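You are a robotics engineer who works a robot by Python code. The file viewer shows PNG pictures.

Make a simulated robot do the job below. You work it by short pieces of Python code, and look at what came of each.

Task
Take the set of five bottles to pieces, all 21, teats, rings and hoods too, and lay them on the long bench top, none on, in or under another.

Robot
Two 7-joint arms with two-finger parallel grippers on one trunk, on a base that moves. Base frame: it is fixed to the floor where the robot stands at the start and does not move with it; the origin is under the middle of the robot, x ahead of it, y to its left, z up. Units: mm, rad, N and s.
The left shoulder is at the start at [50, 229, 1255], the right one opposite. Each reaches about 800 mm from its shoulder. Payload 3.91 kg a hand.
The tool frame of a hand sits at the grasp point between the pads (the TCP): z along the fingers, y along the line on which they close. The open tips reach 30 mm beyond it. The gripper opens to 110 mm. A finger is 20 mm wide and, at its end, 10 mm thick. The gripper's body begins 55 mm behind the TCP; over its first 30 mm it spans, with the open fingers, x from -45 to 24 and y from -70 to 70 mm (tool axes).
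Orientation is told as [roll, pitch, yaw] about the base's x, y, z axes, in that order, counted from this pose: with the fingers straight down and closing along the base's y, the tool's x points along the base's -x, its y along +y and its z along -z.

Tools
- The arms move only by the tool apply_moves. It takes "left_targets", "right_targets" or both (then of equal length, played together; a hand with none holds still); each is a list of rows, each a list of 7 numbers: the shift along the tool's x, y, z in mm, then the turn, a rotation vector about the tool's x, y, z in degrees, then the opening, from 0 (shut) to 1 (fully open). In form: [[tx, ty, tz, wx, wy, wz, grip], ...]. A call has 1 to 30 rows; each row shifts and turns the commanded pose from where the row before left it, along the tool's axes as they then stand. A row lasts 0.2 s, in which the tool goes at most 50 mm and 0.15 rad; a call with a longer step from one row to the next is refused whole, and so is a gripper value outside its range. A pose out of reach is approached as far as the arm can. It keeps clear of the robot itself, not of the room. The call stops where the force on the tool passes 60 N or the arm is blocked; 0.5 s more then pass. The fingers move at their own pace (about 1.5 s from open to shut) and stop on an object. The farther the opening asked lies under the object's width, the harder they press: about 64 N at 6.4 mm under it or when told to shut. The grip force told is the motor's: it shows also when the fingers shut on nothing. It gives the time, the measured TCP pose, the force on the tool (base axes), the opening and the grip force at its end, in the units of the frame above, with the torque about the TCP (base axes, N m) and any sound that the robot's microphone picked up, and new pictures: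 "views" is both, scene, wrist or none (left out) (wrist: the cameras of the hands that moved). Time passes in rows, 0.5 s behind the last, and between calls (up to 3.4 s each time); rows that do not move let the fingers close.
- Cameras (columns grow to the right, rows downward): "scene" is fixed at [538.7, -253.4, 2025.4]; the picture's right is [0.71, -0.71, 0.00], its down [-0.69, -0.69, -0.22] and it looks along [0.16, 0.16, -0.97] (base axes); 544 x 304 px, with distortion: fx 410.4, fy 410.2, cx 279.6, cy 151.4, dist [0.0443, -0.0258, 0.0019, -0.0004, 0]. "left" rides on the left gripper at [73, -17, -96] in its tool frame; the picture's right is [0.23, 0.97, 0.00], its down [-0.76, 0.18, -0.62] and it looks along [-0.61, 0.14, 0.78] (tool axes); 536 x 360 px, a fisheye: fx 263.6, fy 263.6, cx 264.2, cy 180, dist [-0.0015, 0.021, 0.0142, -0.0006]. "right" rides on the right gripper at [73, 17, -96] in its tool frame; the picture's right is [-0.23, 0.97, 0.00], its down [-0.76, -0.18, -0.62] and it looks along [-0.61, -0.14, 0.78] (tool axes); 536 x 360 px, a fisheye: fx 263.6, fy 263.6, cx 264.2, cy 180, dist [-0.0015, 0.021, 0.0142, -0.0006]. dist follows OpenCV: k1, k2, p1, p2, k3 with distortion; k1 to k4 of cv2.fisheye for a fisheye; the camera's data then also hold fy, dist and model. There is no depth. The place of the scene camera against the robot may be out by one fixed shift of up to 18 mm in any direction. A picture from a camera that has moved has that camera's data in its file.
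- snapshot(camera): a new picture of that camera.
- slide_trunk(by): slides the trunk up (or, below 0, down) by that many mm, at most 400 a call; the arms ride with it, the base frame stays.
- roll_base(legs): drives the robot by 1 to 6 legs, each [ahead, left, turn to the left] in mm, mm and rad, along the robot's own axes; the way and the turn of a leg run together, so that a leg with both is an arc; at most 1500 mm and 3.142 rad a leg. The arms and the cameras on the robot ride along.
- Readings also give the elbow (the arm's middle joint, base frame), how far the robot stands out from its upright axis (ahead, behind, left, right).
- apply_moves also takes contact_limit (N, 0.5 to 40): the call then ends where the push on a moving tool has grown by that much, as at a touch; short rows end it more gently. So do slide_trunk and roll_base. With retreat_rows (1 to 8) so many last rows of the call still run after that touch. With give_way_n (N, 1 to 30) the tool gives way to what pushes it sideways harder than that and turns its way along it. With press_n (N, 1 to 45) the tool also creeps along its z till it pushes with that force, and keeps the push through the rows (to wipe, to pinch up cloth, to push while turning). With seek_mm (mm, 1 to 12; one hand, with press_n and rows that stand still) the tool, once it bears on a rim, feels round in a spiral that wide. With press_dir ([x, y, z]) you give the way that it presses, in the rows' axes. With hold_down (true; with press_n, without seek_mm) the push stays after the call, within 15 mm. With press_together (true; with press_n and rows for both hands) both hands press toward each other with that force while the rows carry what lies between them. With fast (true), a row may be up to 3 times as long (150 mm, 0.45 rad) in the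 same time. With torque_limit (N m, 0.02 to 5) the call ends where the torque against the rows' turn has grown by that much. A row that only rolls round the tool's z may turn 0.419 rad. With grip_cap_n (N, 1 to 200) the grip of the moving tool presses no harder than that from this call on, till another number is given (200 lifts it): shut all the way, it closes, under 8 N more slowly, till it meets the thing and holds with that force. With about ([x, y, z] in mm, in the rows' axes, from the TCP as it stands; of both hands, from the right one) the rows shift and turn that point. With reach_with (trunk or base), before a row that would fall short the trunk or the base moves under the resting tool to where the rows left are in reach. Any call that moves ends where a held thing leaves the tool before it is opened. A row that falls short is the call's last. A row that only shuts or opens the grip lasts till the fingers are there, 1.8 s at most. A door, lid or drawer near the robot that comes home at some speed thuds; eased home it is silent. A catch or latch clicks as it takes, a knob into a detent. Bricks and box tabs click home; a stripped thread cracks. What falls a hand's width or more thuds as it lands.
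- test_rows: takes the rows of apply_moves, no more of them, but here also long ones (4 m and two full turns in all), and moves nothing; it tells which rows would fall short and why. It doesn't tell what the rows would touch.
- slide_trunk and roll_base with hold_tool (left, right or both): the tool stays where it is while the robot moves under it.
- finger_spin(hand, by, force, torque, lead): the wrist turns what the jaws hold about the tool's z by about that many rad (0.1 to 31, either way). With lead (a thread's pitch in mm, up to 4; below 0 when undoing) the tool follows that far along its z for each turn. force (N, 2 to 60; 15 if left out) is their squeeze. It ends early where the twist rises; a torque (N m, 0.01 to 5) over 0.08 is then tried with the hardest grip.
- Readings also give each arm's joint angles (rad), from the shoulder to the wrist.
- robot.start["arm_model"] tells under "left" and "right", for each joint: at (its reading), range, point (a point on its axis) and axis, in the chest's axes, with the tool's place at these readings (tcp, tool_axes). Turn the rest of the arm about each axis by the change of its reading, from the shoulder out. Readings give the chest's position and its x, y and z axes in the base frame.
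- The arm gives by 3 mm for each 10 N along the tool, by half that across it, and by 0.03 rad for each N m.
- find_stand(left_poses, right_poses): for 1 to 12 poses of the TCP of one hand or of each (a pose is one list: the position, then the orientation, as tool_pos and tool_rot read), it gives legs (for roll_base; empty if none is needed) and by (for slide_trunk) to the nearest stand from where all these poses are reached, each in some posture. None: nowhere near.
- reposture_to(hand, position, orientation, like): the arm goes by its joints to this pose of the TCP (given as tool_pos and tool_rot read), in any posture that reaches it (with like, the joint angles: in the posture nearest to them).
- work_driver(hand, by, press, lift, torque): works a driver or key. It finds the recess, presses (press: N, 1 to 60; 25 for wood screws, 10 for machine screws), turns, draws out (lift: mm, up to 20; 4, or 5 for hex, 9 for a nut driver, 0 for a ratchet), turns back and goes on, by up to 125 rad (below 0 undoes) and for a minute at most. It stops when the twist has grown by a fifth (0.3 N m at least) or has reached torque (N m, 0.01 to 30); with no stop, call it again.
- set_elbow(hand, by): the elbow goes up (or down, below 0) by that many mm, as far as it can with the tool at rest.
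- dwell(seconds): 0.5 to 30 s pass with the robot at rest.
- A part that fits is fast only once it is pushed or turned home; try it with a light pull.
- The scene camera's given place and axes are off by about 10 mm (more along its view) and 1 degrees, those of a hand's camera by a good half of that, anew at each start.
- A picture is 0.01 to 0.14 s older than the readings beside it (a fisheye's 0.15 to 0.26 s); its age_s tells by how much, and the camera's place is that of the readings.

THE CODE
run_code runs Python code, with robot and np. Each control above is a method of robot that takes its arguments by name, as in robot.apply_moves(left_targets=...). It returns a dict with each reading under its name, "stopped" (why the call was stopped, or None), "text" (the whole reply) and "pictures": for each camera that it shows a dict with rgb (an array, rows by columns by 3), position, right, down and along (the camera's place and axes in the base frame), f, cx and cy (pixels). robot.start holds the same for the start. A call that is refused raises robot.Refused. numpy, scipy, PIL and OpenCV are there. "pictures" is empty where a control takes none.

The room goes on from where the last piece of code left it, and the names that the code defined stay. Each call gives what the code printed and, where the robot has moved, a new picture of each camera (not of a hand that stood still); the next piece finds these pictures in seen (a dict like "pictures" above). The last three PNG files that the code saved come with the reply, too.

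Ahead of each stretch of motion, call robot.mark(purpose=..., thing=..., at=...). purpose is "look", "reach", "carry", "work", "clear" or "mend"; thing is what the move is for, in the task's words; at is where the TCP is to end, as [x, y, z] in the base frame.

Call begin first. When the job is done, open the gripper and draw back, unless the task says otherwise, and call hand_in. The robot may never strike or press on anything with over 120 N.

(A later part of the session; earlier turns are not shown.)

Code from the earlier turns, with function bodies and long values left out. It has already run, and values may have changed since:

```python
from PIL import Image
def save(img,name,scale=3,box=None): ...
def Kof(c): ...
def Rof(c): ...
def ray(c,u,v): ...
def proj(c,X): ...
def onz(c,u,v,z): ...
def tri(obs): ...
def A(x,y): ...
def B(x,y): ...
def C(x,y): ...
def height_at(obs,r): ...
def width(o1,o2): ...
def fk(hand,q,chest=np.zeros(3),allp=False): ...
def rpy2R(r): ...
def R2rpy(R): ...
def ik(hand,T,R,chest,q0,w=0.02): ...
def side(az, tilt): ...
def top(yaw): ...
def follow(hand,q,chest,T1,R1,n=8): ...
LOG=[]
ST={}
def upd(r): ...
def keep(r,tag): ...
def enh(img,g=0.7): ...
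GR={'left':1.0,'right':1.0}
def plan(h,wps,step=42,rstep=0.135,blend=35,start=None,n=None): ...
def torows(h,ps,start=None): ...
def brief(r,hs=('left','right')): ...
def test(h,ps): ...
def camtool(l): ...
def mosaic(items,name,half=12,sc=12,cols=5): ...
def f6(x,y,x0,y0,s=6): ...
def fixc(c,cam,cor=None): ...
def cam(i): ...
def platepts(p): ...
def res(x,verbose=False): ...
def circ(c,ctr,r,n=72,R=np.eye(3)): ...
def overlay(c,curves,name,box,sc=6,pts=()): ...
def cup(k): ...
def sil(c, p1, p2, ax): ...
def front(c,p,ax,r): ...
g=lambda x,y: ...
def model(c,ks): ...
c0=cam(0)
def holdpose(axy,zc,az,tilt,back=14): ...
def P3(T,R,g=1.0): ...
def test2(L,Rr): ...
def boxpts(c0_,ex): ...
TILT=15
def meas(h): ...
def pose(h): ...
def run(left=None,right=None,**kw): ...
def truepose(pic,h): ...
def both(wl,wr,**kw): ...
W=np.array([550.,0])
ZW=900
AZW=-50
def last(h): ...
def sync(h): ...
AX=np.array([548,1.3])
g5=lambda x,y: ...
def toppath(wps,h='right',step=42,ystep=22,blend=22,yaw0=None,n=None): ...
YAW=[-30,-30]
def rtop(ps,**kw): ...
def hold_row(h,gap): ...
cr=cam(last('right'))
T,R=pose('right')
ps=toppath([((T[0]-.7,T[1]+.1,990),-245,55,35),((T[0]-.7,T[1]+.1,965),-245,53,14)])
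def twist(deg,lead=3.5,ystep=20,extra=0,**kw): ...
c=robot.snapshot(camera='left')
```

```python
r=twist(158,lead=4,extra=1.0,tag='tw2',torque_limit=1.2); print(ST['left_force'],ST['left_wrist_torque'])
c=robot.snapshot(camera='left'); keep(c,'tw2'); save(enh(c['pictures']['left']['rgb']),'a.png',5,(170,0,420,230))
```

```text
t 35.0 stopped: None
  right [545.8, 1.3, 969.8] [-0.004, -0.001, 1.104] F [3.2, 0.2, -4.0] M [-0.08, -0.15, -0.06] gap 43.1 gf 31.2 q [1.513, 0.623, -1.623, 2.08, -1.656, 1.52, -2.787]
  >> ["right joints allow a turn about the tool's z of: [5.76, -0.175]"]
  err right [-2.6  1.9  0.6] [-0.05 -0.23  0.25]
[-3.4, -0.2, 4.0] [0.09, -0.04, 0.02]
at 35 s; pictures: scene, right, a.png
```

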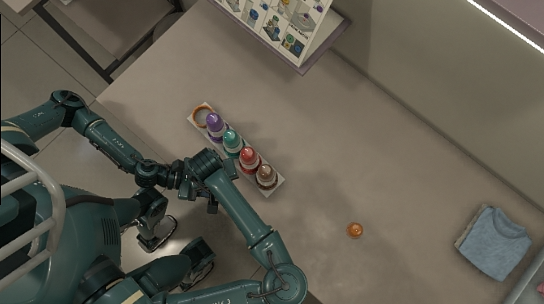

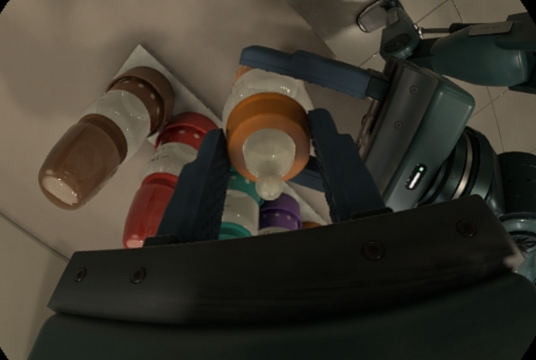

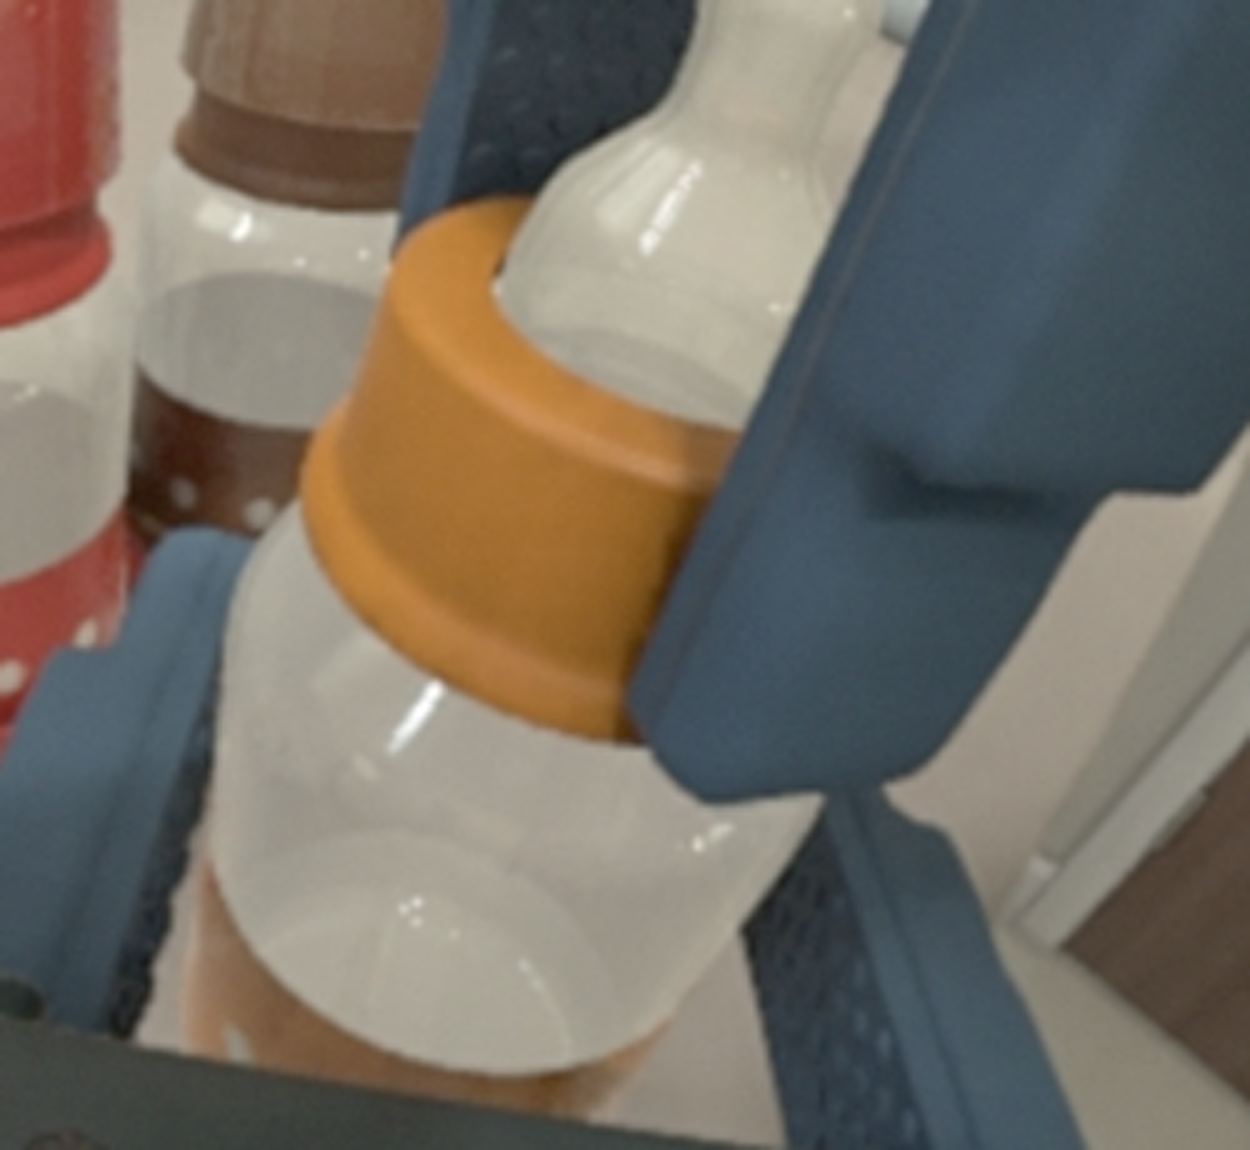

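```python
def regrip(yaw,shift=(0,0,0),gap=53,**kw):
    T,R=pose('right'); ps=hold_row('right',gap); GR['right']=gap/110
    p2=toppath([(T+np.array(shift),yaw,gap)],ystep=23); ps+=p2; ps.append((p2[-1][0],p2[-1][1],0))
    return ps
ps=regrip(-250,(0.8,0,0))
r=rtop(ps,tag='regrip'); print(ST['left_force'])
r=twist(120,lead=3.3,extra=1.5,tag='tw3',torque_limit=1.2); print(ST['left_force'],ST['left_wrist_torque'])
c=robot.snapshot(camera='left'); keep(c,'tw3'); save(enh(c['pictures']['left']['rgb']),'a.png',4,(170,0,420,230))
```

```text
t 40.9 stopped: None
  right [547.3, 1.8, 970.3] [0.002, -0.002, 1.92] F [0.2, -0.5, 0.4] M [0.01, 0.0, -0.01] gap 43.6 gf 25.3 q [1.337, 0.613, -1.429, 2.072, -1.735, 1.665, 2.653]
  >> ["right joints allow a turn about the tool's z of: [0.349, -5.585]"]
  err right [-1.9  2.4  1.1] [0.07 0.15 0.01]
[0.0, -0.5, 0.0]
t 42.5 stopped: None
  right [549.4, 1.2, 972.4] [-0.001, -0.007, -2.267] F [0.0, 1.0, -3.1] M [-0.2, -0.23, -0.04] gap 43.6 gf 25.3 q [1.41, 0.614, -1.506, 2.068, -1.698, 1.616, 0.569]
  >> ["right joints allow a turn about the tool's z of: [2.443, -3.491]"]
  err right [0.2 1.8 0.6] [-0.27  0.3   0.11]
[0.1, -0.8, 3.2] [0.23, 0.19, 0.03]
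at 43 s; pictures: scene, right, a.png
```

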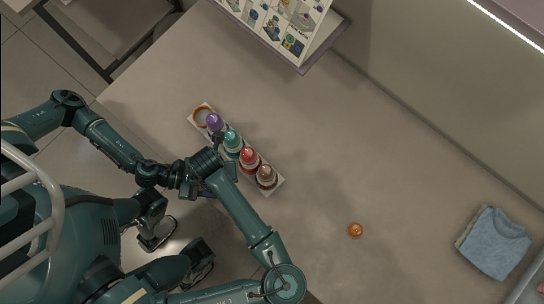

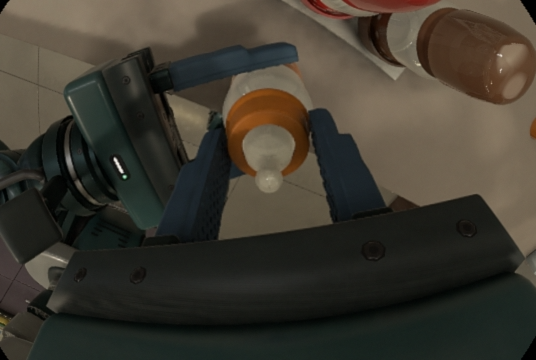

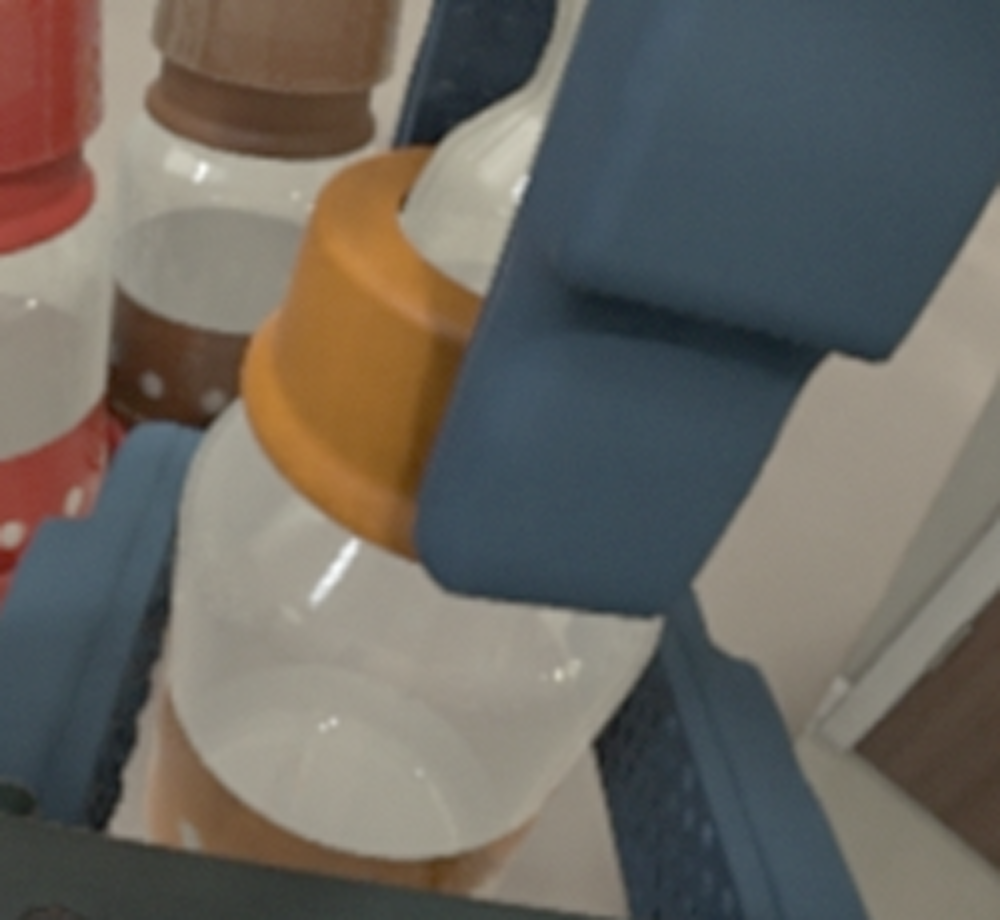

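```python
r=twist(130,lead=3.3,extra=0,tag='tw4',torque_limit=1.2); print(ST['left_force'],ST['left_wrist_torque'])
c=robot.snapshot(camera='left'); keep(c,'tw4'); save(enh(c['pictures']['left']['rgb']),'a.png',4,(170,0,420,230))
```

```text
t 44.4 stopped: None
  right [549.0, 1.2, 973.3] [-0.001, 0.004, 0.007] F [0.7, 2.0, 1.0] M [0.05, -0.01, 0.01] gap 43.6 gf 25.0 q [1.466, 0.623, -1.562, 2.068, -1.667, 1.566, -1.705]
  >> ["right joints allow a turn about the tool's z of: [4.712, -1.222]"]
  err right [-0.2  1.8  0.3] [-0.06  0.23  0.4 ]
[-0.1, -2.2, -1.0] [0.05, 0.0, 0.03]
at 44 s; pictures: scene, right, a.png
```

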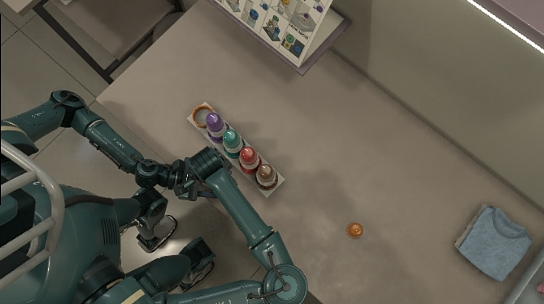

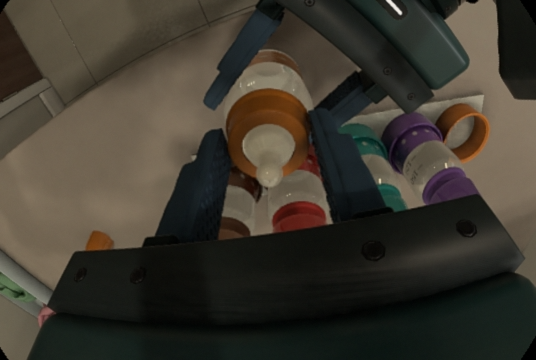

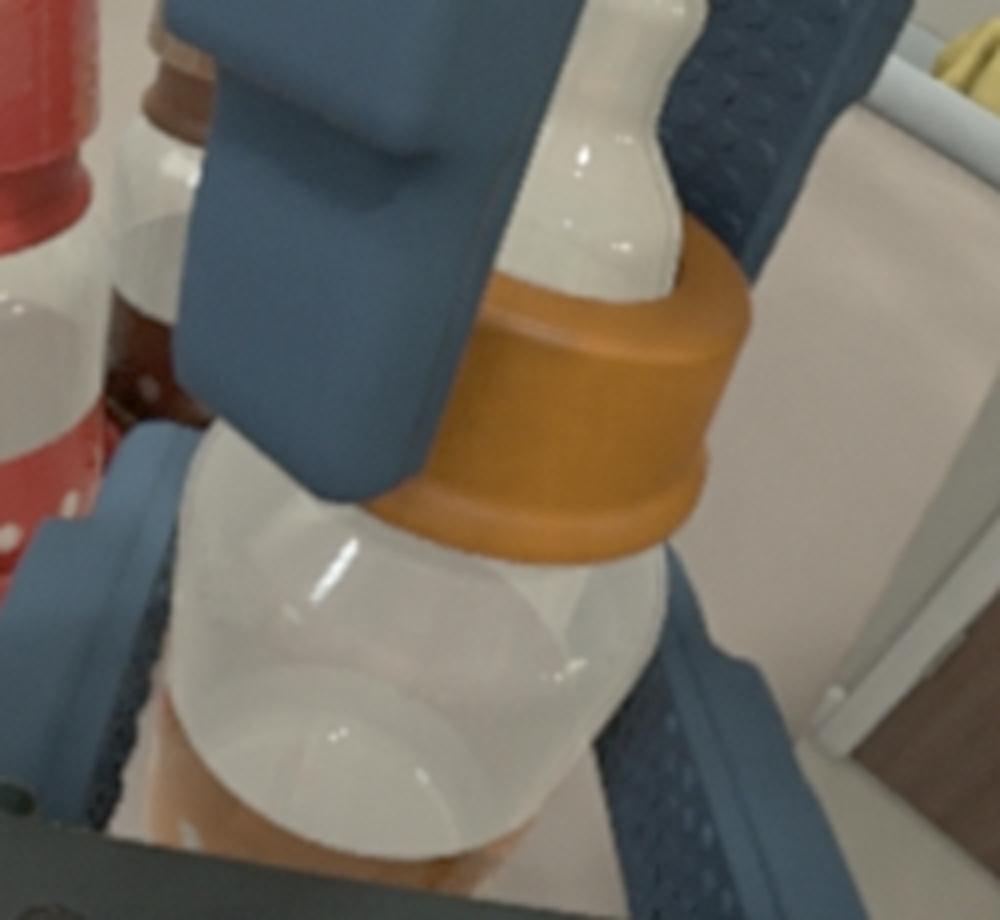

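```python
T,R=pose('right')
RP=[(650,-450),(650,-378),(650,-306),(650,-234),(650,-162)]
robot.mark(purpose='carry',thing='orange ring',at=[*RP[0],856])
r=rtop(toppath([(T+[0,0,28],0,None,5)]),tag='ringlift',contact_limit=6,views='wrist'); print(ST['left_force'])
c=robot.snapshot(camera='left'); keep(c,'ringlift'); save(enh(c['pictures']['left']['rgb']),'a.png',4,(170,0,420,230))
```

```text
t 45.9 stopped: None
  right [547.1, 1.6, 1002.5] [-0.003, 0.004, 0.0] F [-0.4, -0.2, -0.4] M [0.0, 0.02, -0.01] gap 43.6 gf 25.4 q [1.513, 0.618, -1.518, 2.075, -1.599, 1.613, -1.693]
  >> ["right joints allow a turn about the tool's z of: [4.712, -1.222]", 'heard: pop']
  err right [-2.1  2.2  1.5] [-0.17  0.23  0.  ]
[0.8, -0.2, -0.7]
at 46 s; pictures: scene, right, a.png
```

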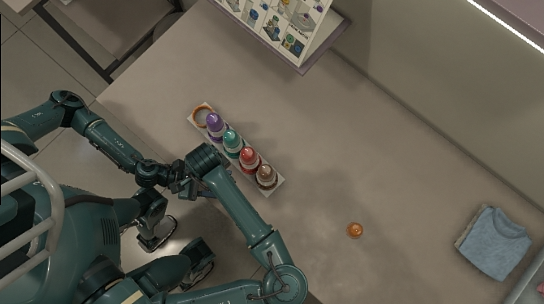

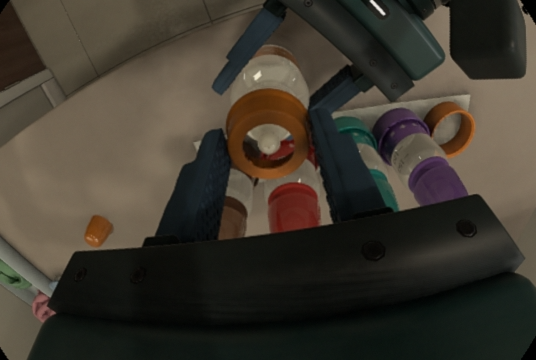

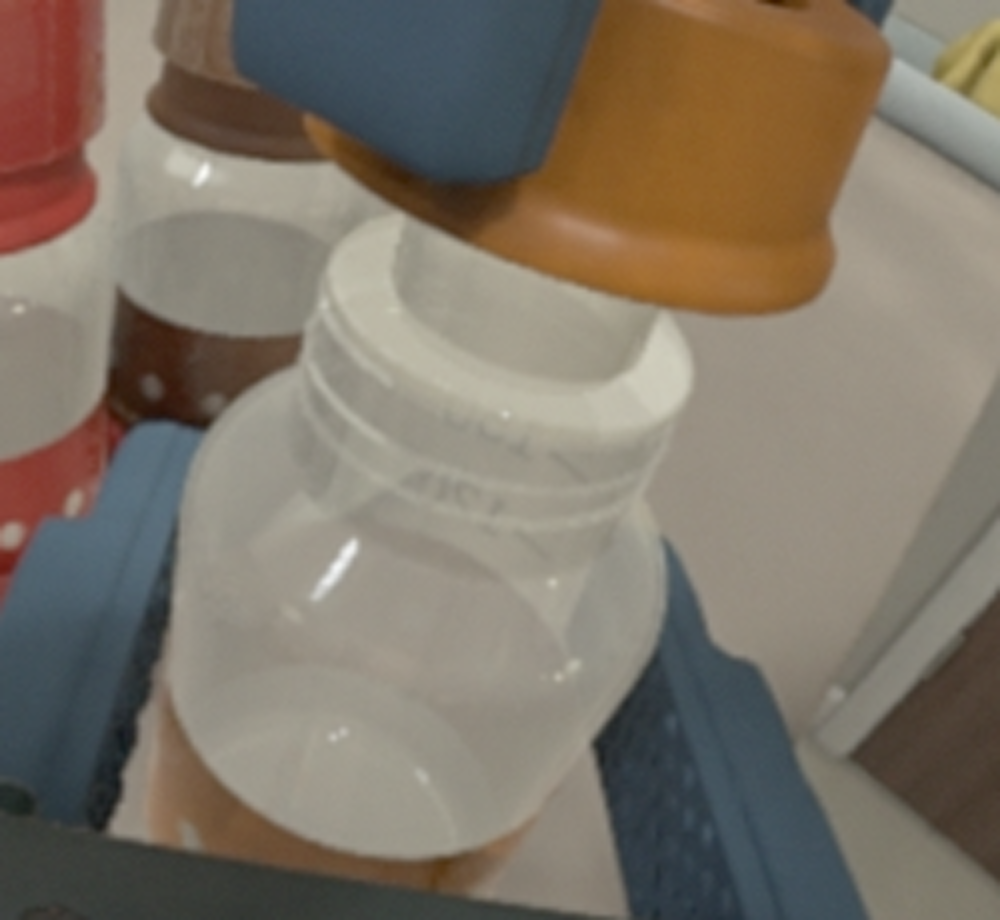

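```python
T,R=pose('right')
ps=toppath([((T[0],T[1],1048),0,None,25),((585,-150,1030),-12),((*RP[0],915),-40),((*RP[0],866),-40,None,25)],ystep=8,blend=15)
test('right',ps)
r=rtop(ps,tag='ringcarry',quiet=True)
T,R=pose('right')
r=rtop(toppath([(T-[0,0,16],None,None,2.5)]),tag='ringdown',contact_limit=3,views='wrist')
print(sync('right')[0])
c=robot.snapshot(camera='left'); keep(c,'teat'); save(enh(c['pictures']['left']['rgb']),'a.png',5,(170,0,420,230))
```

```text
every row is in reach
t 51.3 stopped: stopped in row 6 (right hand): the force on the tool changed by as much as was asked; the commanded pose now lies on the row's line, as far along as the tool got
  right [650.6, -449.5, 857.2] [-0.002, 0.005, -0.692] F [-0.5, 0.0, 0.3] M [0.03, 0.0, -0.02] gap 43.6 gf 25.0 q [1.232, 1.129, -1.564, 1.038, -1.543, 1.244, -2.55]
  >> ["right joints allow a turn about the tool's z of: [5.411, -0.349]", "stopped in row 6 (right hand): the force on the tool changed by as much as was asked; the commanded pose now lies on the row's line, as far along as the tool got"]
  err right [0.6 0.5 7.2] [0.1  0.29 0.35]
[ 649.95  -448.084  856.696]
at 51 s; pictures: scene, right, a.png
```

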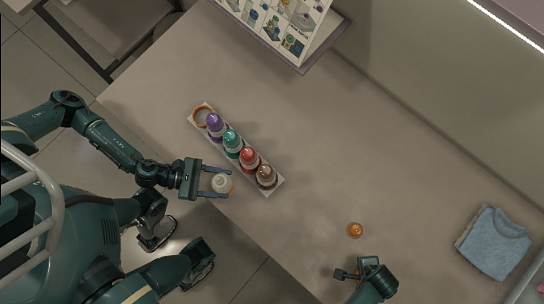

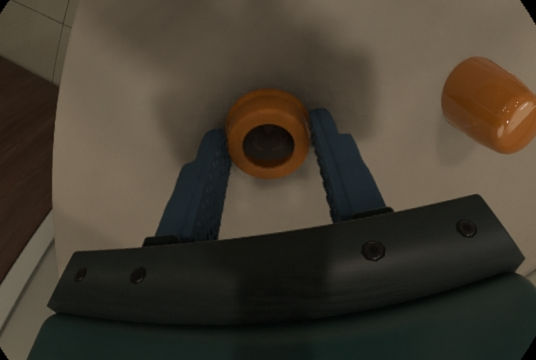

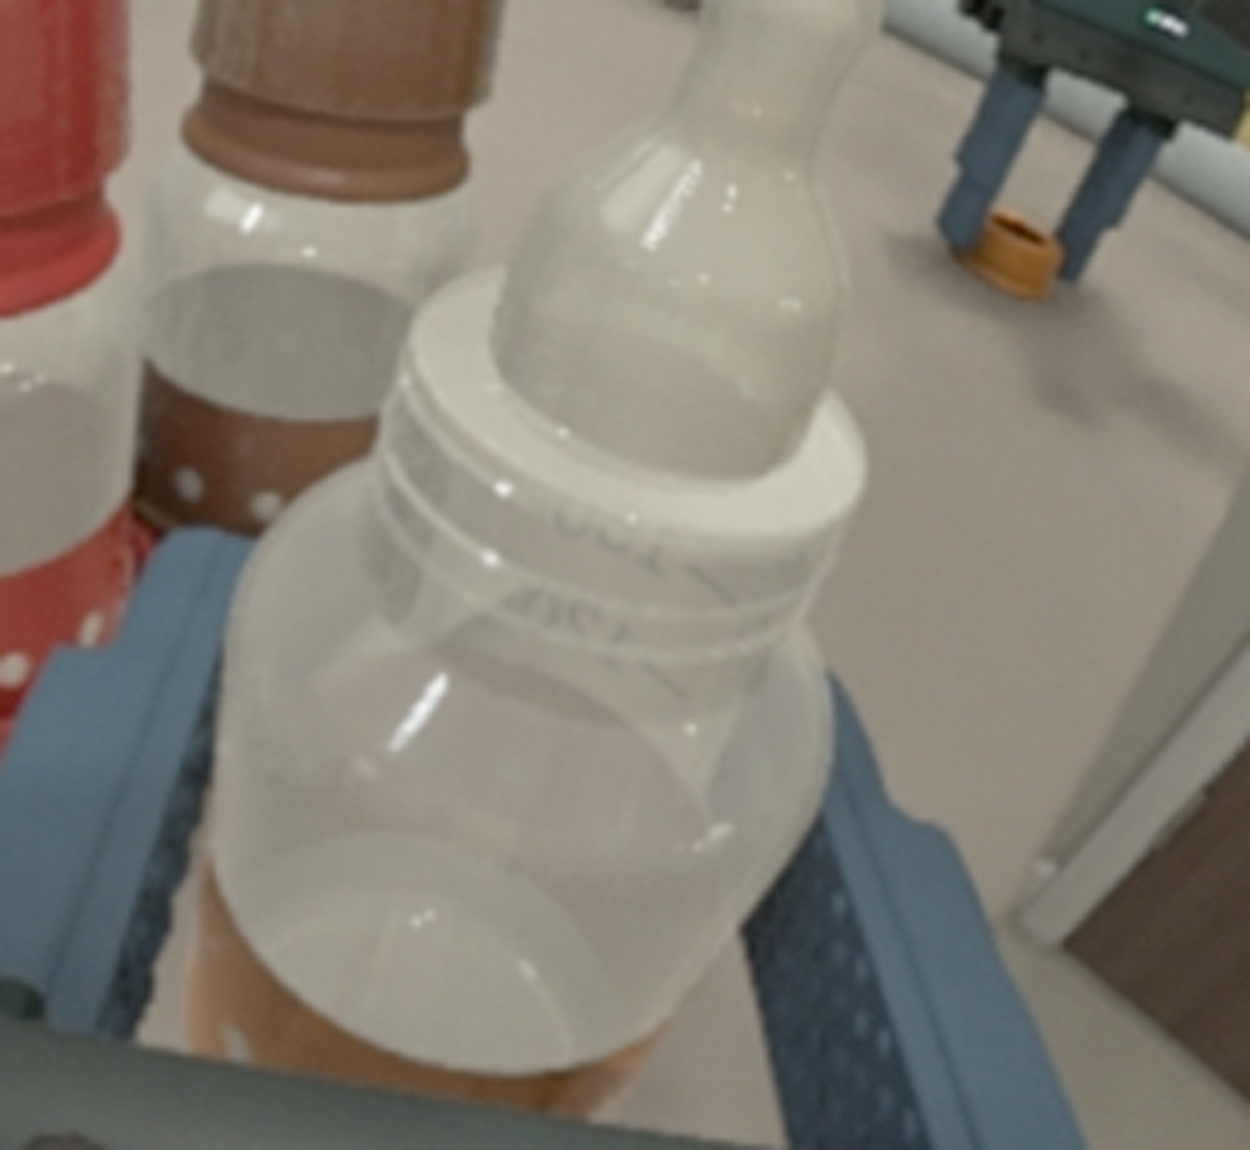

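```python
cl=cam(last('left'))
print('flange',sil(cl,g5(408,350),g5(866,470),AX),front(cl,g5(660,530),AX,17.3),front(cl,g5(690,478),AX,11.7))
def release_top(thing,gap,up=55):
    T,R=pose('right'); robot.mark(purpose='clear',thing=thing,at=(T+[0,0,up]).round().tolist())
    ps=hold_row('right',gap); GR['right']=gap/110
    ps+=toppath([(T+[0,0,up],None,gap,30)]); return rtop(ps,tag='rel',quiet=True)
release_top('orange ring',58,45)
robot.mark(purpose='reach',thing='orange teat',at=[548,1,981])
ps=toppath([((615,-300,985),-28,52),((565,-90,1035),-8,44),((548.5,0,1035),0,40),((548.5,0,1018),0,40,20)],ystep=8,blend=20)
r=rtop(ps,tag='teatpre',views='wrist')
cr=cam(last('right'));print(sync('right')[0])
overlay(cr,[circ(cr,[*AX,z],r_,144) for z,r_ in [(874.6+17,27),(947,17.5),(955,11.7),(981,5)]],'a.png',(200,10,350,160),7);
```

```text
flange [(18.6, np.float64(945.3)), (-16.0, np.float64(948.9))] [537.5  15.  946.8] [539.5   9.3 947.6]
t 55.9 stopped: None
  right [547.8, -0.4, 1017.9] [-0.001, -0.004, -0.009] F [-0.6, 0.7, -0.1] M [-0.01, 0.02, 0.03] gap 40.0 gf 0.0 q [1.525, 0.625, -1.48, 2.086, -1.576, 1.646, -1.681]
  >> ["right joints allow a turn about the tool's z of: [4.712, -1.222]"]
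  err right [-0.7 -0.4 -0.1] [-0.06 -0.23 -0.52]
[ 545.992    0.012 1017.635]
at 56 s; pictures: scene, right, a.png
```

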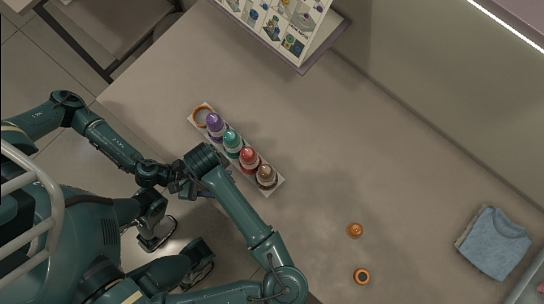

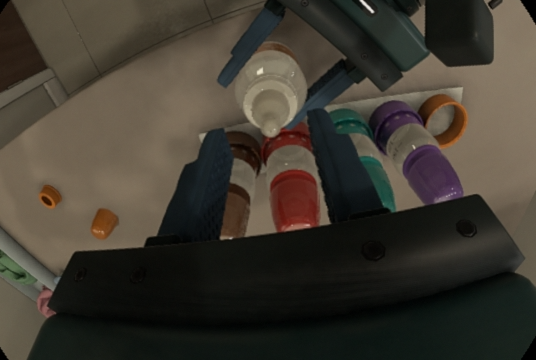

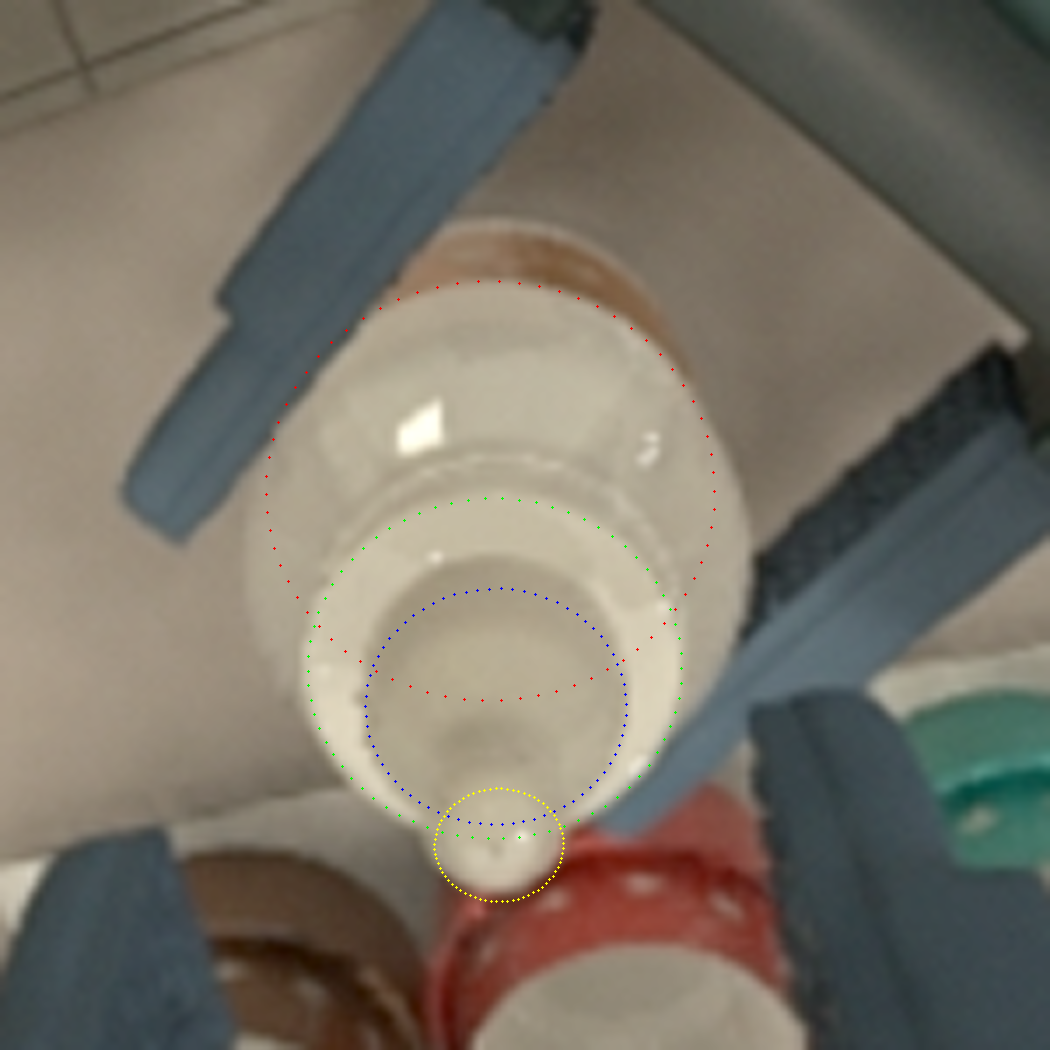

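```python
ps=toppath([((*AX,995),0,38,25),((*AX,980.5),0,36,14)]); ps.append((ps[-1][0],ps[-1][1],0))
r=rtop(ps,tag='teatgrip',grip_cap_n=15,views='wrist'); print(ST['left_force'])
T,R=pose('right')
TP=[(582,-440),(580,-370),(578,-300),(576,-230),(574,-160)]
robot.mark(purpose='work',thing='orange teat',at=(T+[0,0,18]).round().tolist())
r=rtop(toppath([(T+[0,0,18],0,None,4.5)]),tag='teatlift',contact_limit=15,views='wrist'); print(ST['left_force'])
c=robot.snapshot(camera='left'); keep(c,'teatlift'); save(enh(c['pictures']['left']['rgb']),'a.png',4,(170,0,420,230))
```

```text
t 58.0 stopped: None
  right [550.7, 1.1, 981.4] [0.003, 0.004, 0.002] F [-0.2, 0.0, -0.1] M [0.02, 0.01, 0.01] gap 22.6 gf 13.3 q [1.459, 0.621, -1.527, 2.063, -1.656, 1.592, -1.712]
  >> ["right joints allow a turn about the tool's z of: [4.712, -1.222]"]
  err right [ 2.7 -0.2  0.9] [0.17 0.23 0.11]
[0.3, -0.1, 0.6]
t 59.2 stopped: None
  right [549.6, 1.2, 998.5] [0.003, 0.004, 0.002] F [-0.1, 0.1, -0.8] M [0.0, -0.01, 0.01] gap 22.6 gf 13.3 q [1.487, 0.62, -1.501, 2.066, -1.614, 1.62, -1.707]
  >> ["right joints allow a turn about the tool's z of: [4.712, -1.222]"]
  err right [ 1.6 -0.1  0. ] [0.17 0.23 0.11]
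[-0.5, 0.5, 0.1]
at 59 s; pictures: scene, right, a.png
```

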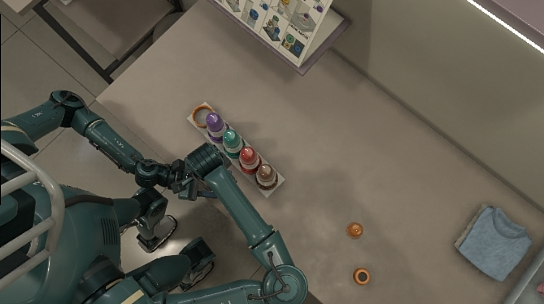

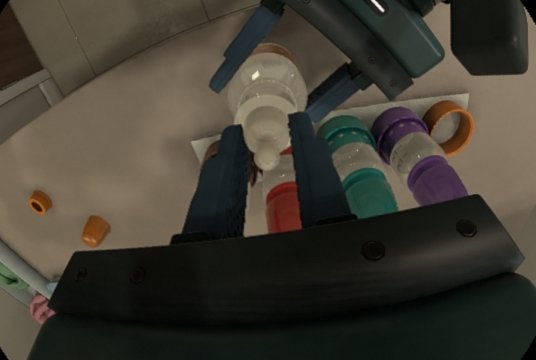

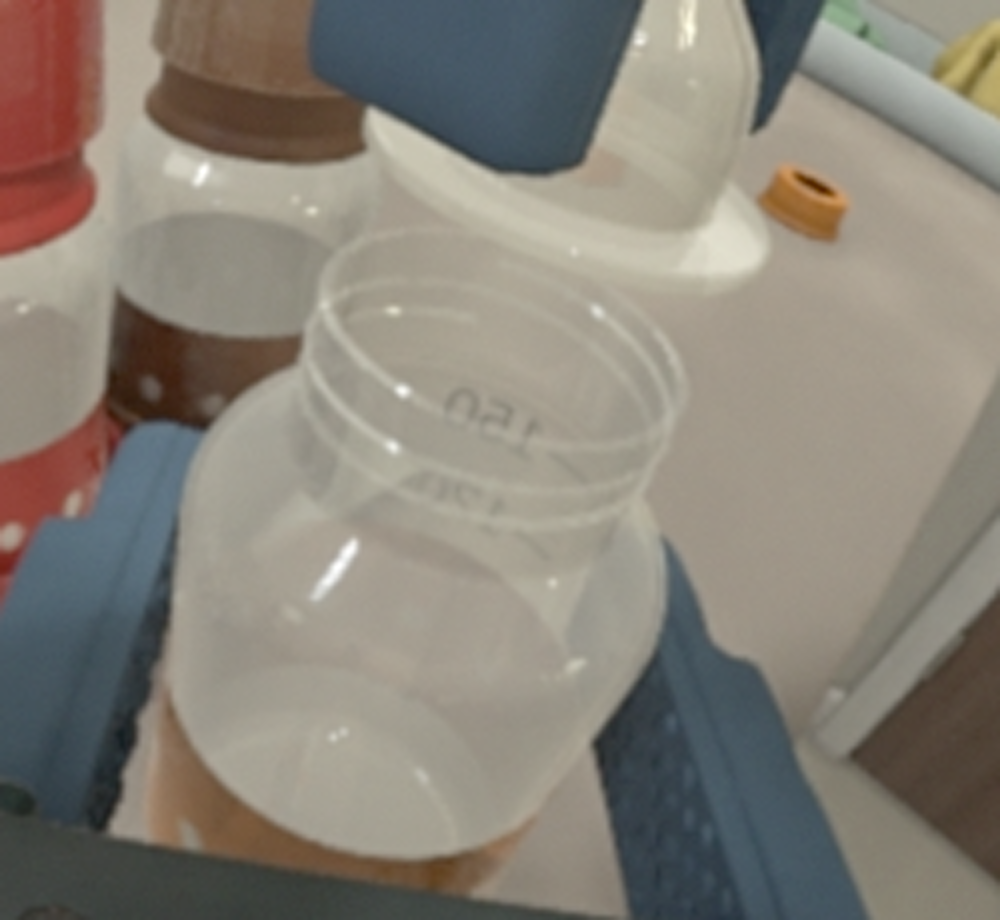

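```python
o,d=ray(c0,1052/3,66/3); Xs=o+d*(1080-o[0])/d[0]; print('shelf back corner',Xs.round(), 'front',onz(c0,905/3,225/3,Xs[2]).round(),onz(c0,625/3,0,Xs[2]).round())
ch=np.array([180.4,101,1191])
for p,az in [((810,420),-10),((810,335),-10),((810,250),-10),((810,165),-10),((810,80),-10),((790,420),-30),((790,100),-30),((540,400),-50)]:
    T,R=holdpose(p,880,az,15,9)
    q,e=follow('left',ST['left_joint angles'],ch,T,R); pts=fk('left',q,ch,True)[2]; print(p,az,q.round(2),round(e,1),pts[3].round(),pts[5].round())
```

```text
shelf back corner [1080.   42. 1056.] front [ 883.   28. 1056.] [ 859.  354. 1056.]
(810, 420) -10 [ 0.54  0.87 -0.88  1.44 -0.49 -0.24 -1.59] 0.0 [ 351.  556. 1016.] [621. 453. 931.]
(810, 335) -10 [ 0.6   0.74 -0.99  1.52 -0.44 -0.45 -1.68] 0.0 [ 375.  527. 1000.] [621. 368. 931.]
(810, 250) -10 [ 0.63  0.56 -1.04  1.51 -0.45 -0.61 -1.75] 0.0 [399. 481. 978.] [621. 283. 931.]
(810, 165) -10 [ 0.66  0.35 -1.08  1.43 -0.5  -0.73 -1.79] 0.0 [420. 420. 962.] [621. 198. 931.]
(810, 80) -10 [ 0.69  0.12 -1.11  1.26 -0.58 -0.79 -1.78] 0.0 [435. 349. 958.] [621. 113. 931.]
(790, 420) -30 [ 0.54  0.93 -0.85  1.32 -0.39  0.27 -1.75] 0.0 [ 344.  569. 1029.] [624. 516. 931.]
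(790, 100) -30 [ 0.74  0.37 -1.2   1.41 -0.36 -0.43 -1.89] 0.0 [435. 426. 978.] [624. 196. 931.]
(540, 400) -50 [ 0.47  1.53 -1.41  1.91 -2.52 -0.63  0.31] 0.0 [ 248.  639. 1163.] [416. 547. 932.]
at 59 s; pictures: none, as the robot has not moved
```

```python
BP=[(800,415),(800,332),(800,249),(800,166),(800,83)]
AZP=-10
def bpose(p,z,az,back=9): return holdpose(p,z,az,TILT,back)
sync('left')
def place_both(k,name,ycross):
    T,R=pose('right')
    wr=[((T[0]+3,T[1]-25,T[2]+14),-2,None,22),((570,-150,990),-15),((*TP[k],905),-40),((*TP[k],865),-40,None,25)]
    a=bpose((548,25),904,-50);b=bpose((556,ycross),926,-40);c=bpose(BP[k],922,AZP);d=bpose(BP[k],888,AZP)
    wl=[(a[0],a[1],None,18),(b[0],b[1]),(c[0],c[1]),(d[0],d[1],None,22)]
    n=max(len(plan('left',wl,blend=25)),len(toppath(wr,ystep=8,blend=18)))
    L=plan('left',wl,n=n,blend=25);Rr=toppath(wr,ystep=8,blend=18,n=n)
    test2(L,Rr)
    robot.mark(purpose='carry',thing=f'{name} teat and {name} bottle',at=d[0].round().tolist())
    r=rtop(Rr,left=L,tag='placeboth')
    robot.mark(purpose='carry',thing=f'{name} teat',at=[*TP[k],857])
    T,R=pose('right'); r=rtop(toppath([(T-[0,0,15],None,None,2.5)]),tag='teatdown',contact_limit=3,views='wrist')
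    robot.mark(purpose='carry',thing=f'{name} bottle',at=(d[0]-[0,0,7]).round().tolist())
    T,R=pose('left'); r=run(left=plan('left',[(T-[0,0,15],R,None,2.5)]),tag='bottledown',contact_limit=3,views='wrist')
    print(sync('left')[0],sync('right')[0])
place_both(0,'orange',260)
```

```text
every row is in reach
t 62.9 stopped: None
  left [791.5, 413.9, 889.8] [0.002, 1.305, 2.966] F [1.2, 0.1, -1.1] M [-0.02, 0.01, 0.0] gap 54.1 gf 37.1 q [0.562, 0.92, -0.955, 1.515, -0.532, -0.302, -1.497]
  right [585.3, -437.5, 866.4] [-0.001, 0.004, -0.697] F [-0.2, 0.1, -0.5] M [-0.02, 0.03, -0.04] gap 22.6 gf 13.0 q [1.203, 1.36, -1.571, 1.396, -1.581, 1.21, -2.412]
  >> ["left joints allow a turn about the tool's z of: [2.618, -5.585]", "right joints allow a turn about the tool's z of: [5.411, -0.524]"]
  err left [ 0.1 -2.6 -0.5] [ 0.01  0.23 -0.17]
  err right [3.3 2.5 1.4] [0.1  0.21 0.06]
t 64.6 stopped: stopped in row 6 (right hand): the force on the tool changed by as much as was asked; the commanded pose now lies on the row's line, as far along as the tool got
  right [585.8, -440.0, 855.6] [-0.001, 0.004, -0.697] F [-0.1, 0.2, 0.4] M [0.0, -0.04, 0.01] gap 22.6 gf 13.5 q [1.182, 1.349, -1.574, 1.377, -1.578, 1.183, -2.423]
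  >> ["right joints allow a turn about the tool's z of: [5.411, -0.524]", "stopped in row 6 (right hand): the force on the tool changed by as much as was asked; the commanded pose now lies on the row's line, as far along as the tool got"]
  err right [3.8 0.  5.6] [0.1  0.21 0.06]
t 66.3 stopped: stopped in row 6 (left hand): the force on the tool changed by as much as was asked; the commanded pose now lies on the row's line, as far along as the tool got
  left [791.5, 413.7, 882.9] [0.0, 1.305, 2.964] F [-0.4, -0.3, 0.4] M [-0.01, -0.03, 0.0] gap 54.1 gf 37.9 q [0.539, 0.899, -0.932, 1.492, -0.569, -0.29, -1.485]
  >> ["left joints allow a turn about the tool's z of: [2.618, -5.585]", "stopped in row 6 (left hand): the force on the tool changed by as much as was asked; the commanded pose now lies on the row's line, as far along as the tool got"]
  err left [ 0.1 -2.8  7.6] [ 0.04  0.23 -0.18]
[790.926 414.52  881.565] [ 586.105 -438.084  854.476]
at 66 s; pictures: scene, right, left
```

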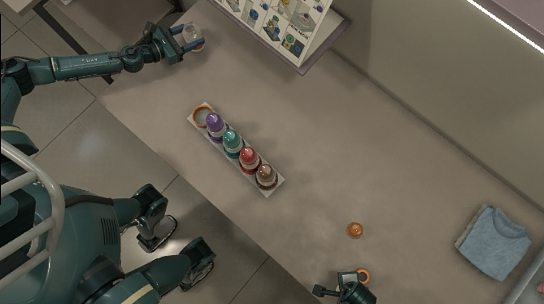

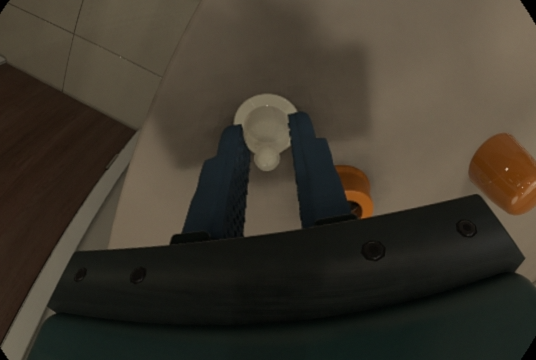

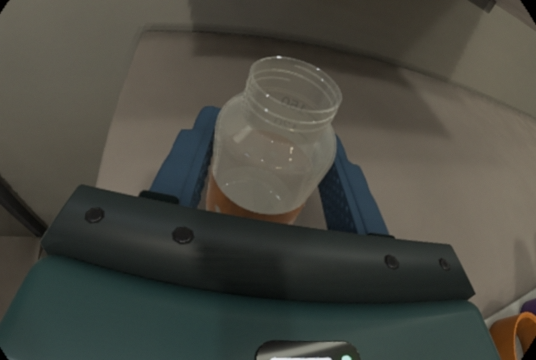

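```python
NAMES=['orange','purple','teal','red','brown']
ZC=886
def release_both(name):
    TL_,RL_=pose('left');TR_,RR_=pose('right')
    robot.mark(purpose='clear',thing=f'{name} teat and {name} bottle',at=(TL_-RL_[:,2]*52).round().tolist())
    L=hold_row('left',76);Rr=hold_row('right',44);GR['left']=76/110;GR['right']=44/110
    L+=plan('left',[(TL_-RL_[:,2]*52,RL_,76,18)],n=3);Rr+=toppath([(TR_+[0,0,62],None,44,20)],n=3)
    return rtop(Rr,left=L,tag='relboth',quiet=True)
def fetch_pre(k,via):
    TG,RG=holdpose(cup(k),ZC,-88,TILT,11)
    robot.mark(purpose='reach',thing=f'{NAMES[k]} bottle',at=TG.round().tolist())
    wl=[((*via,918),side(-52,TILT),78),(TG-RG[:,2]*62,RG,76,35)]
    wr=[((570,-250,1010),-20,58),((552,-110,1045),-5,66)]
    n=max(len(plan('left',wl,blend=30)),len(toppath(wr,ystep=8)))
    L=plan('left',wl,n=n,blend=30);Rr=toppath(wr,ystep=8,n=n);test2(L,Rr)
    r=rtop(Rr,left=L,tag='fetchpre',views='wrist')
    print(sync('left')[0],sync('right')[0])
    cl=cam(last('left'))
    overlay(cl,[circ(cl,[*cup(k),z],r_,144) for z,r_ in [(852,32.5),(874.6,27),(912.5,22.5),(926,23)]],'a.png',(170,0,370,200),5)
release_both('orange')
fetch_pre(1,(685,335))
```

```text
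every row is in reach
t 70.7 stopped: None
  left [648.0, 203.5, 902.7] [-0.004, 1.309, 1.597] F [-0.6, 0.4, 0.8] M [0.0, -0.01, 0.0] gap 77.1 gf 0.0 q [0.595, 0.73, -0.869, 1.47, -0.892, 0.997, -1.548]
  right [553.4, -109.2, 1048.2] [-0.003, -0.002, -0.088] F [-0.9, 0.7, 0.2] M [0.0, 0.01, -0.04] gap 65.5 gf 0.0 q [1.529, 0.972, -1.361, 2.147, -1.497, 1.733, -1.88]
  >> ["left joints allow a turn about the tool's z of: [1.571, -5.585]", "right joints allow a turn about the tool's z of: [4.887, -1.047]"]
  err left [-0.4 -4.  -2.2] [ 0.   -0.06 -0.28]
  err right [1.4 0.8 3.2] [-0.18 -0.1  -0.04]
[648.154 203.462 901.731] [ 551.807 -109.13  1047.982]
at 71 s; pictures: scene, right, left, a.png
```

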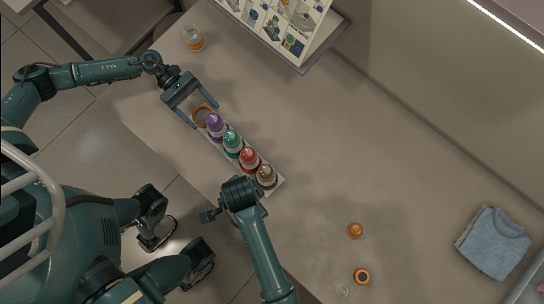

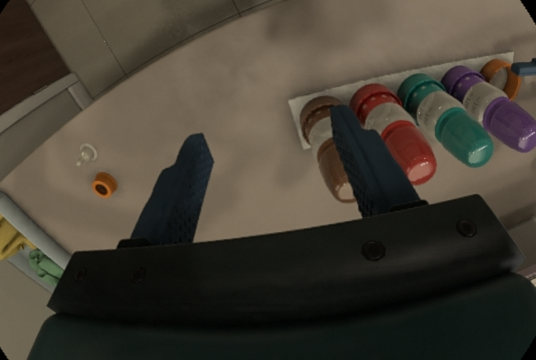

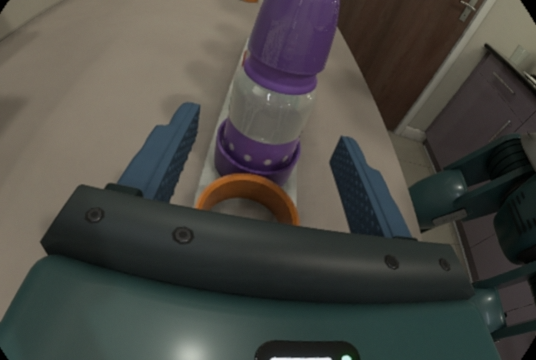

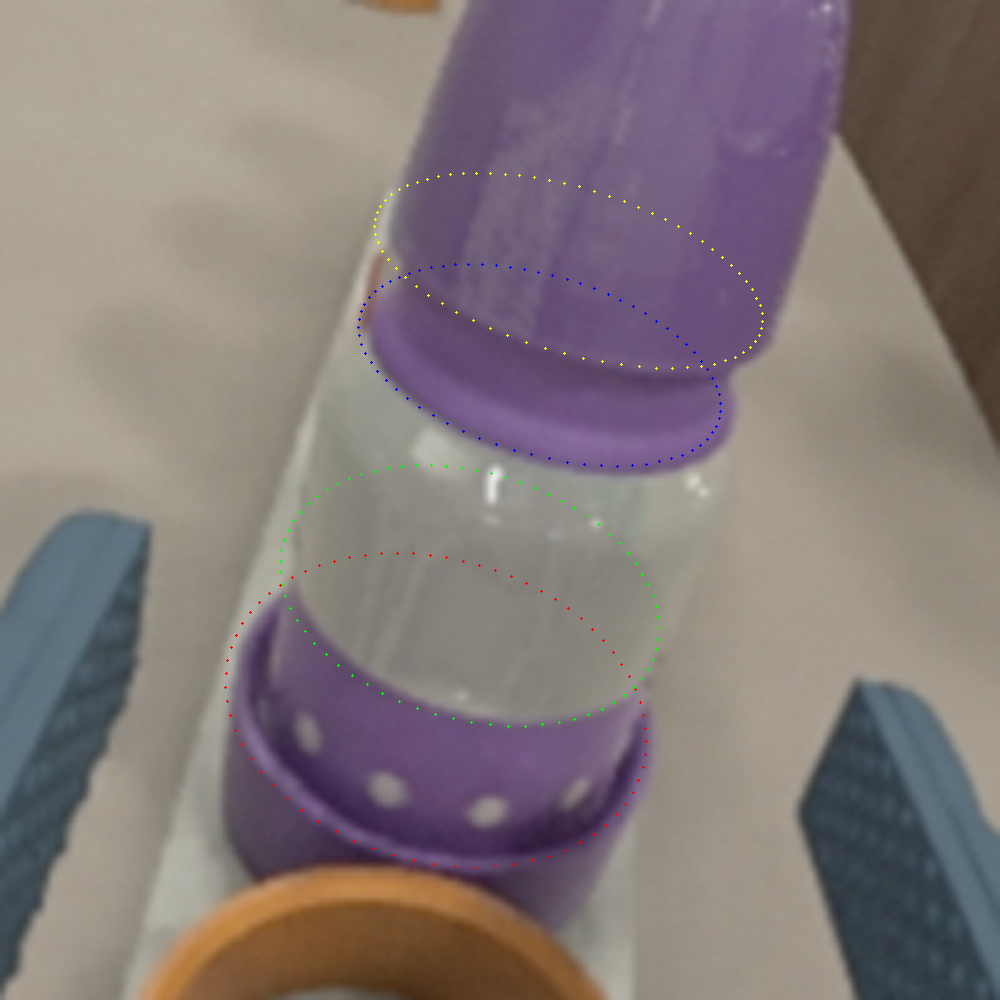

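```python
def fetch(k,dxy=(0,0)):
    a=cup(k)+np.array(dxy); TG,RG=holdpose(a,ZC,-88,TILT,10)
    robot.mark(purpose='reach',thing=f'{NAMES[k]} bottle',at=TG.round().tolist())
    ps=plan('left',[(TG-RG[:,2]*25,RG,74,30),(TG,RG,72,14)]); ps.append((TG,RG,0))
    r=run(left=ps,tag='grip',grip_cap_n=40,views='wrist')
    assert 52<ST['left_finger_gap']<56 and r['stopped'] is None
    T,R=sync('left'); zg=T[2]; print(T)
    TW,RW=holdpose(W,ZW+ZC-885,AZW,TILT,10)
    b=holdpose((560,a[1]+4),ZC+40,-72,TILT,10)
    wl=[(T+[0,0,46],R,None,14),(b[0],b[1],None,32)]
    if k<2:
        c=holdpose((550,60),ZC+26,AZW,TILT,10); wl.append((c[0],c[1],None,36))
    wl.append((TW,RW,None,24))
    L=plan('left',wl,blend=12)
    Rr=toppath([((551,-70,1072),0,68),((*W,1068),0,68),((*W,1036),0,68,20)],n=len(L),ystep=8)
    test2(L,Rr)
    robot.mark(purpose='carry',thing=f'{NAMES[k]} bottle',at=TW.round().tolist())
    r=rtop(Rr,left=L,tag='work',views='wrist')
    T,R=sync('left'); print(T,sync('right')[0])
    global DZ,AX
    DZ=T[2]-zg; AX=(T+R[:,2]*10)[:2]; print('DZ',DZ,'AX',AX)
    show_hood()
def show_hood():
    cr=cam(last('right'));cl=cam(last('left'))
    prof=[(874.6,27),(912.5,22.5),(926,23),(965,16.5)]
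    a=overlay(cr,[circ(cr,[*AX,z+DZ],r_,144) for z,r_ in prof],None,(200,10,350,160),5)
    b=overlay(cl,[circ(cl,[*AX,z+DZ],r_,144) for z,r_ in prof],None,(180,0,410,250),3)
    Image.fromarray(np.hstack([a,b])).save('a.png')
fetch(1,(-1.2,0))
```

```text
t 73.2 stopped: None
  left [650.4, 148.7, 890.8] [0.002, 1.309, 1.611] F [-0.2, -0.2, 0.5] M [0.02, -0.05, -0.02] gap 54.5 gf 38.0 q [0.616, 0.616, -0.929, 1.456, -0.97, 0.897, -1.501]
  >> ["left joints allow a turn about the tool's z of: [1.571, -5.585]"]
  err left [1.1 2.  2.2] [-0.    0.03  0.19]
[649.63  148.295 889.028]
every row is in reach
t 76.6 stopped: None
  left [542.0, 7.6, 906.1] [-0.004, 1.307, 2.261] F [0.3, 0.1, -0.2] M [0.03, 0.01, 0.0] gap 54.5 gf 37.8 q [0.929, 0.435, -1.822, 2.03, -0.548, -0.853, -1.595]
  right [550.8, -4.0, 1035.7] [0.002, 0.0, -0.003] F [0.2, 0.0, -1.1] M [-0.01, -0.02, 0.02] gap 67.6 gf 0.1 q [1.529, 0.628, -1.419, 2.072, -1.539, 1.695, -1.702]
  >> ["left joints allow a turn about the tool's z of: [2.269, -3.316]", "right joints allow a turn about the tool's z of: [4.712, -1.222]"]
  err left [-1.8  0.2  2.5] [ 0.13  0.03 -0.23]
  err right [ 0.8 -4.  -0.3] [ 0.11 -0.   -0.17]
[542.916   9.008 905.969] [ 549.227   -1.719 1034.555]
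DZ 16.94025429877354 AX [549.116   1.615]
at 77 s; pictures: scene, right, left, a.png
```

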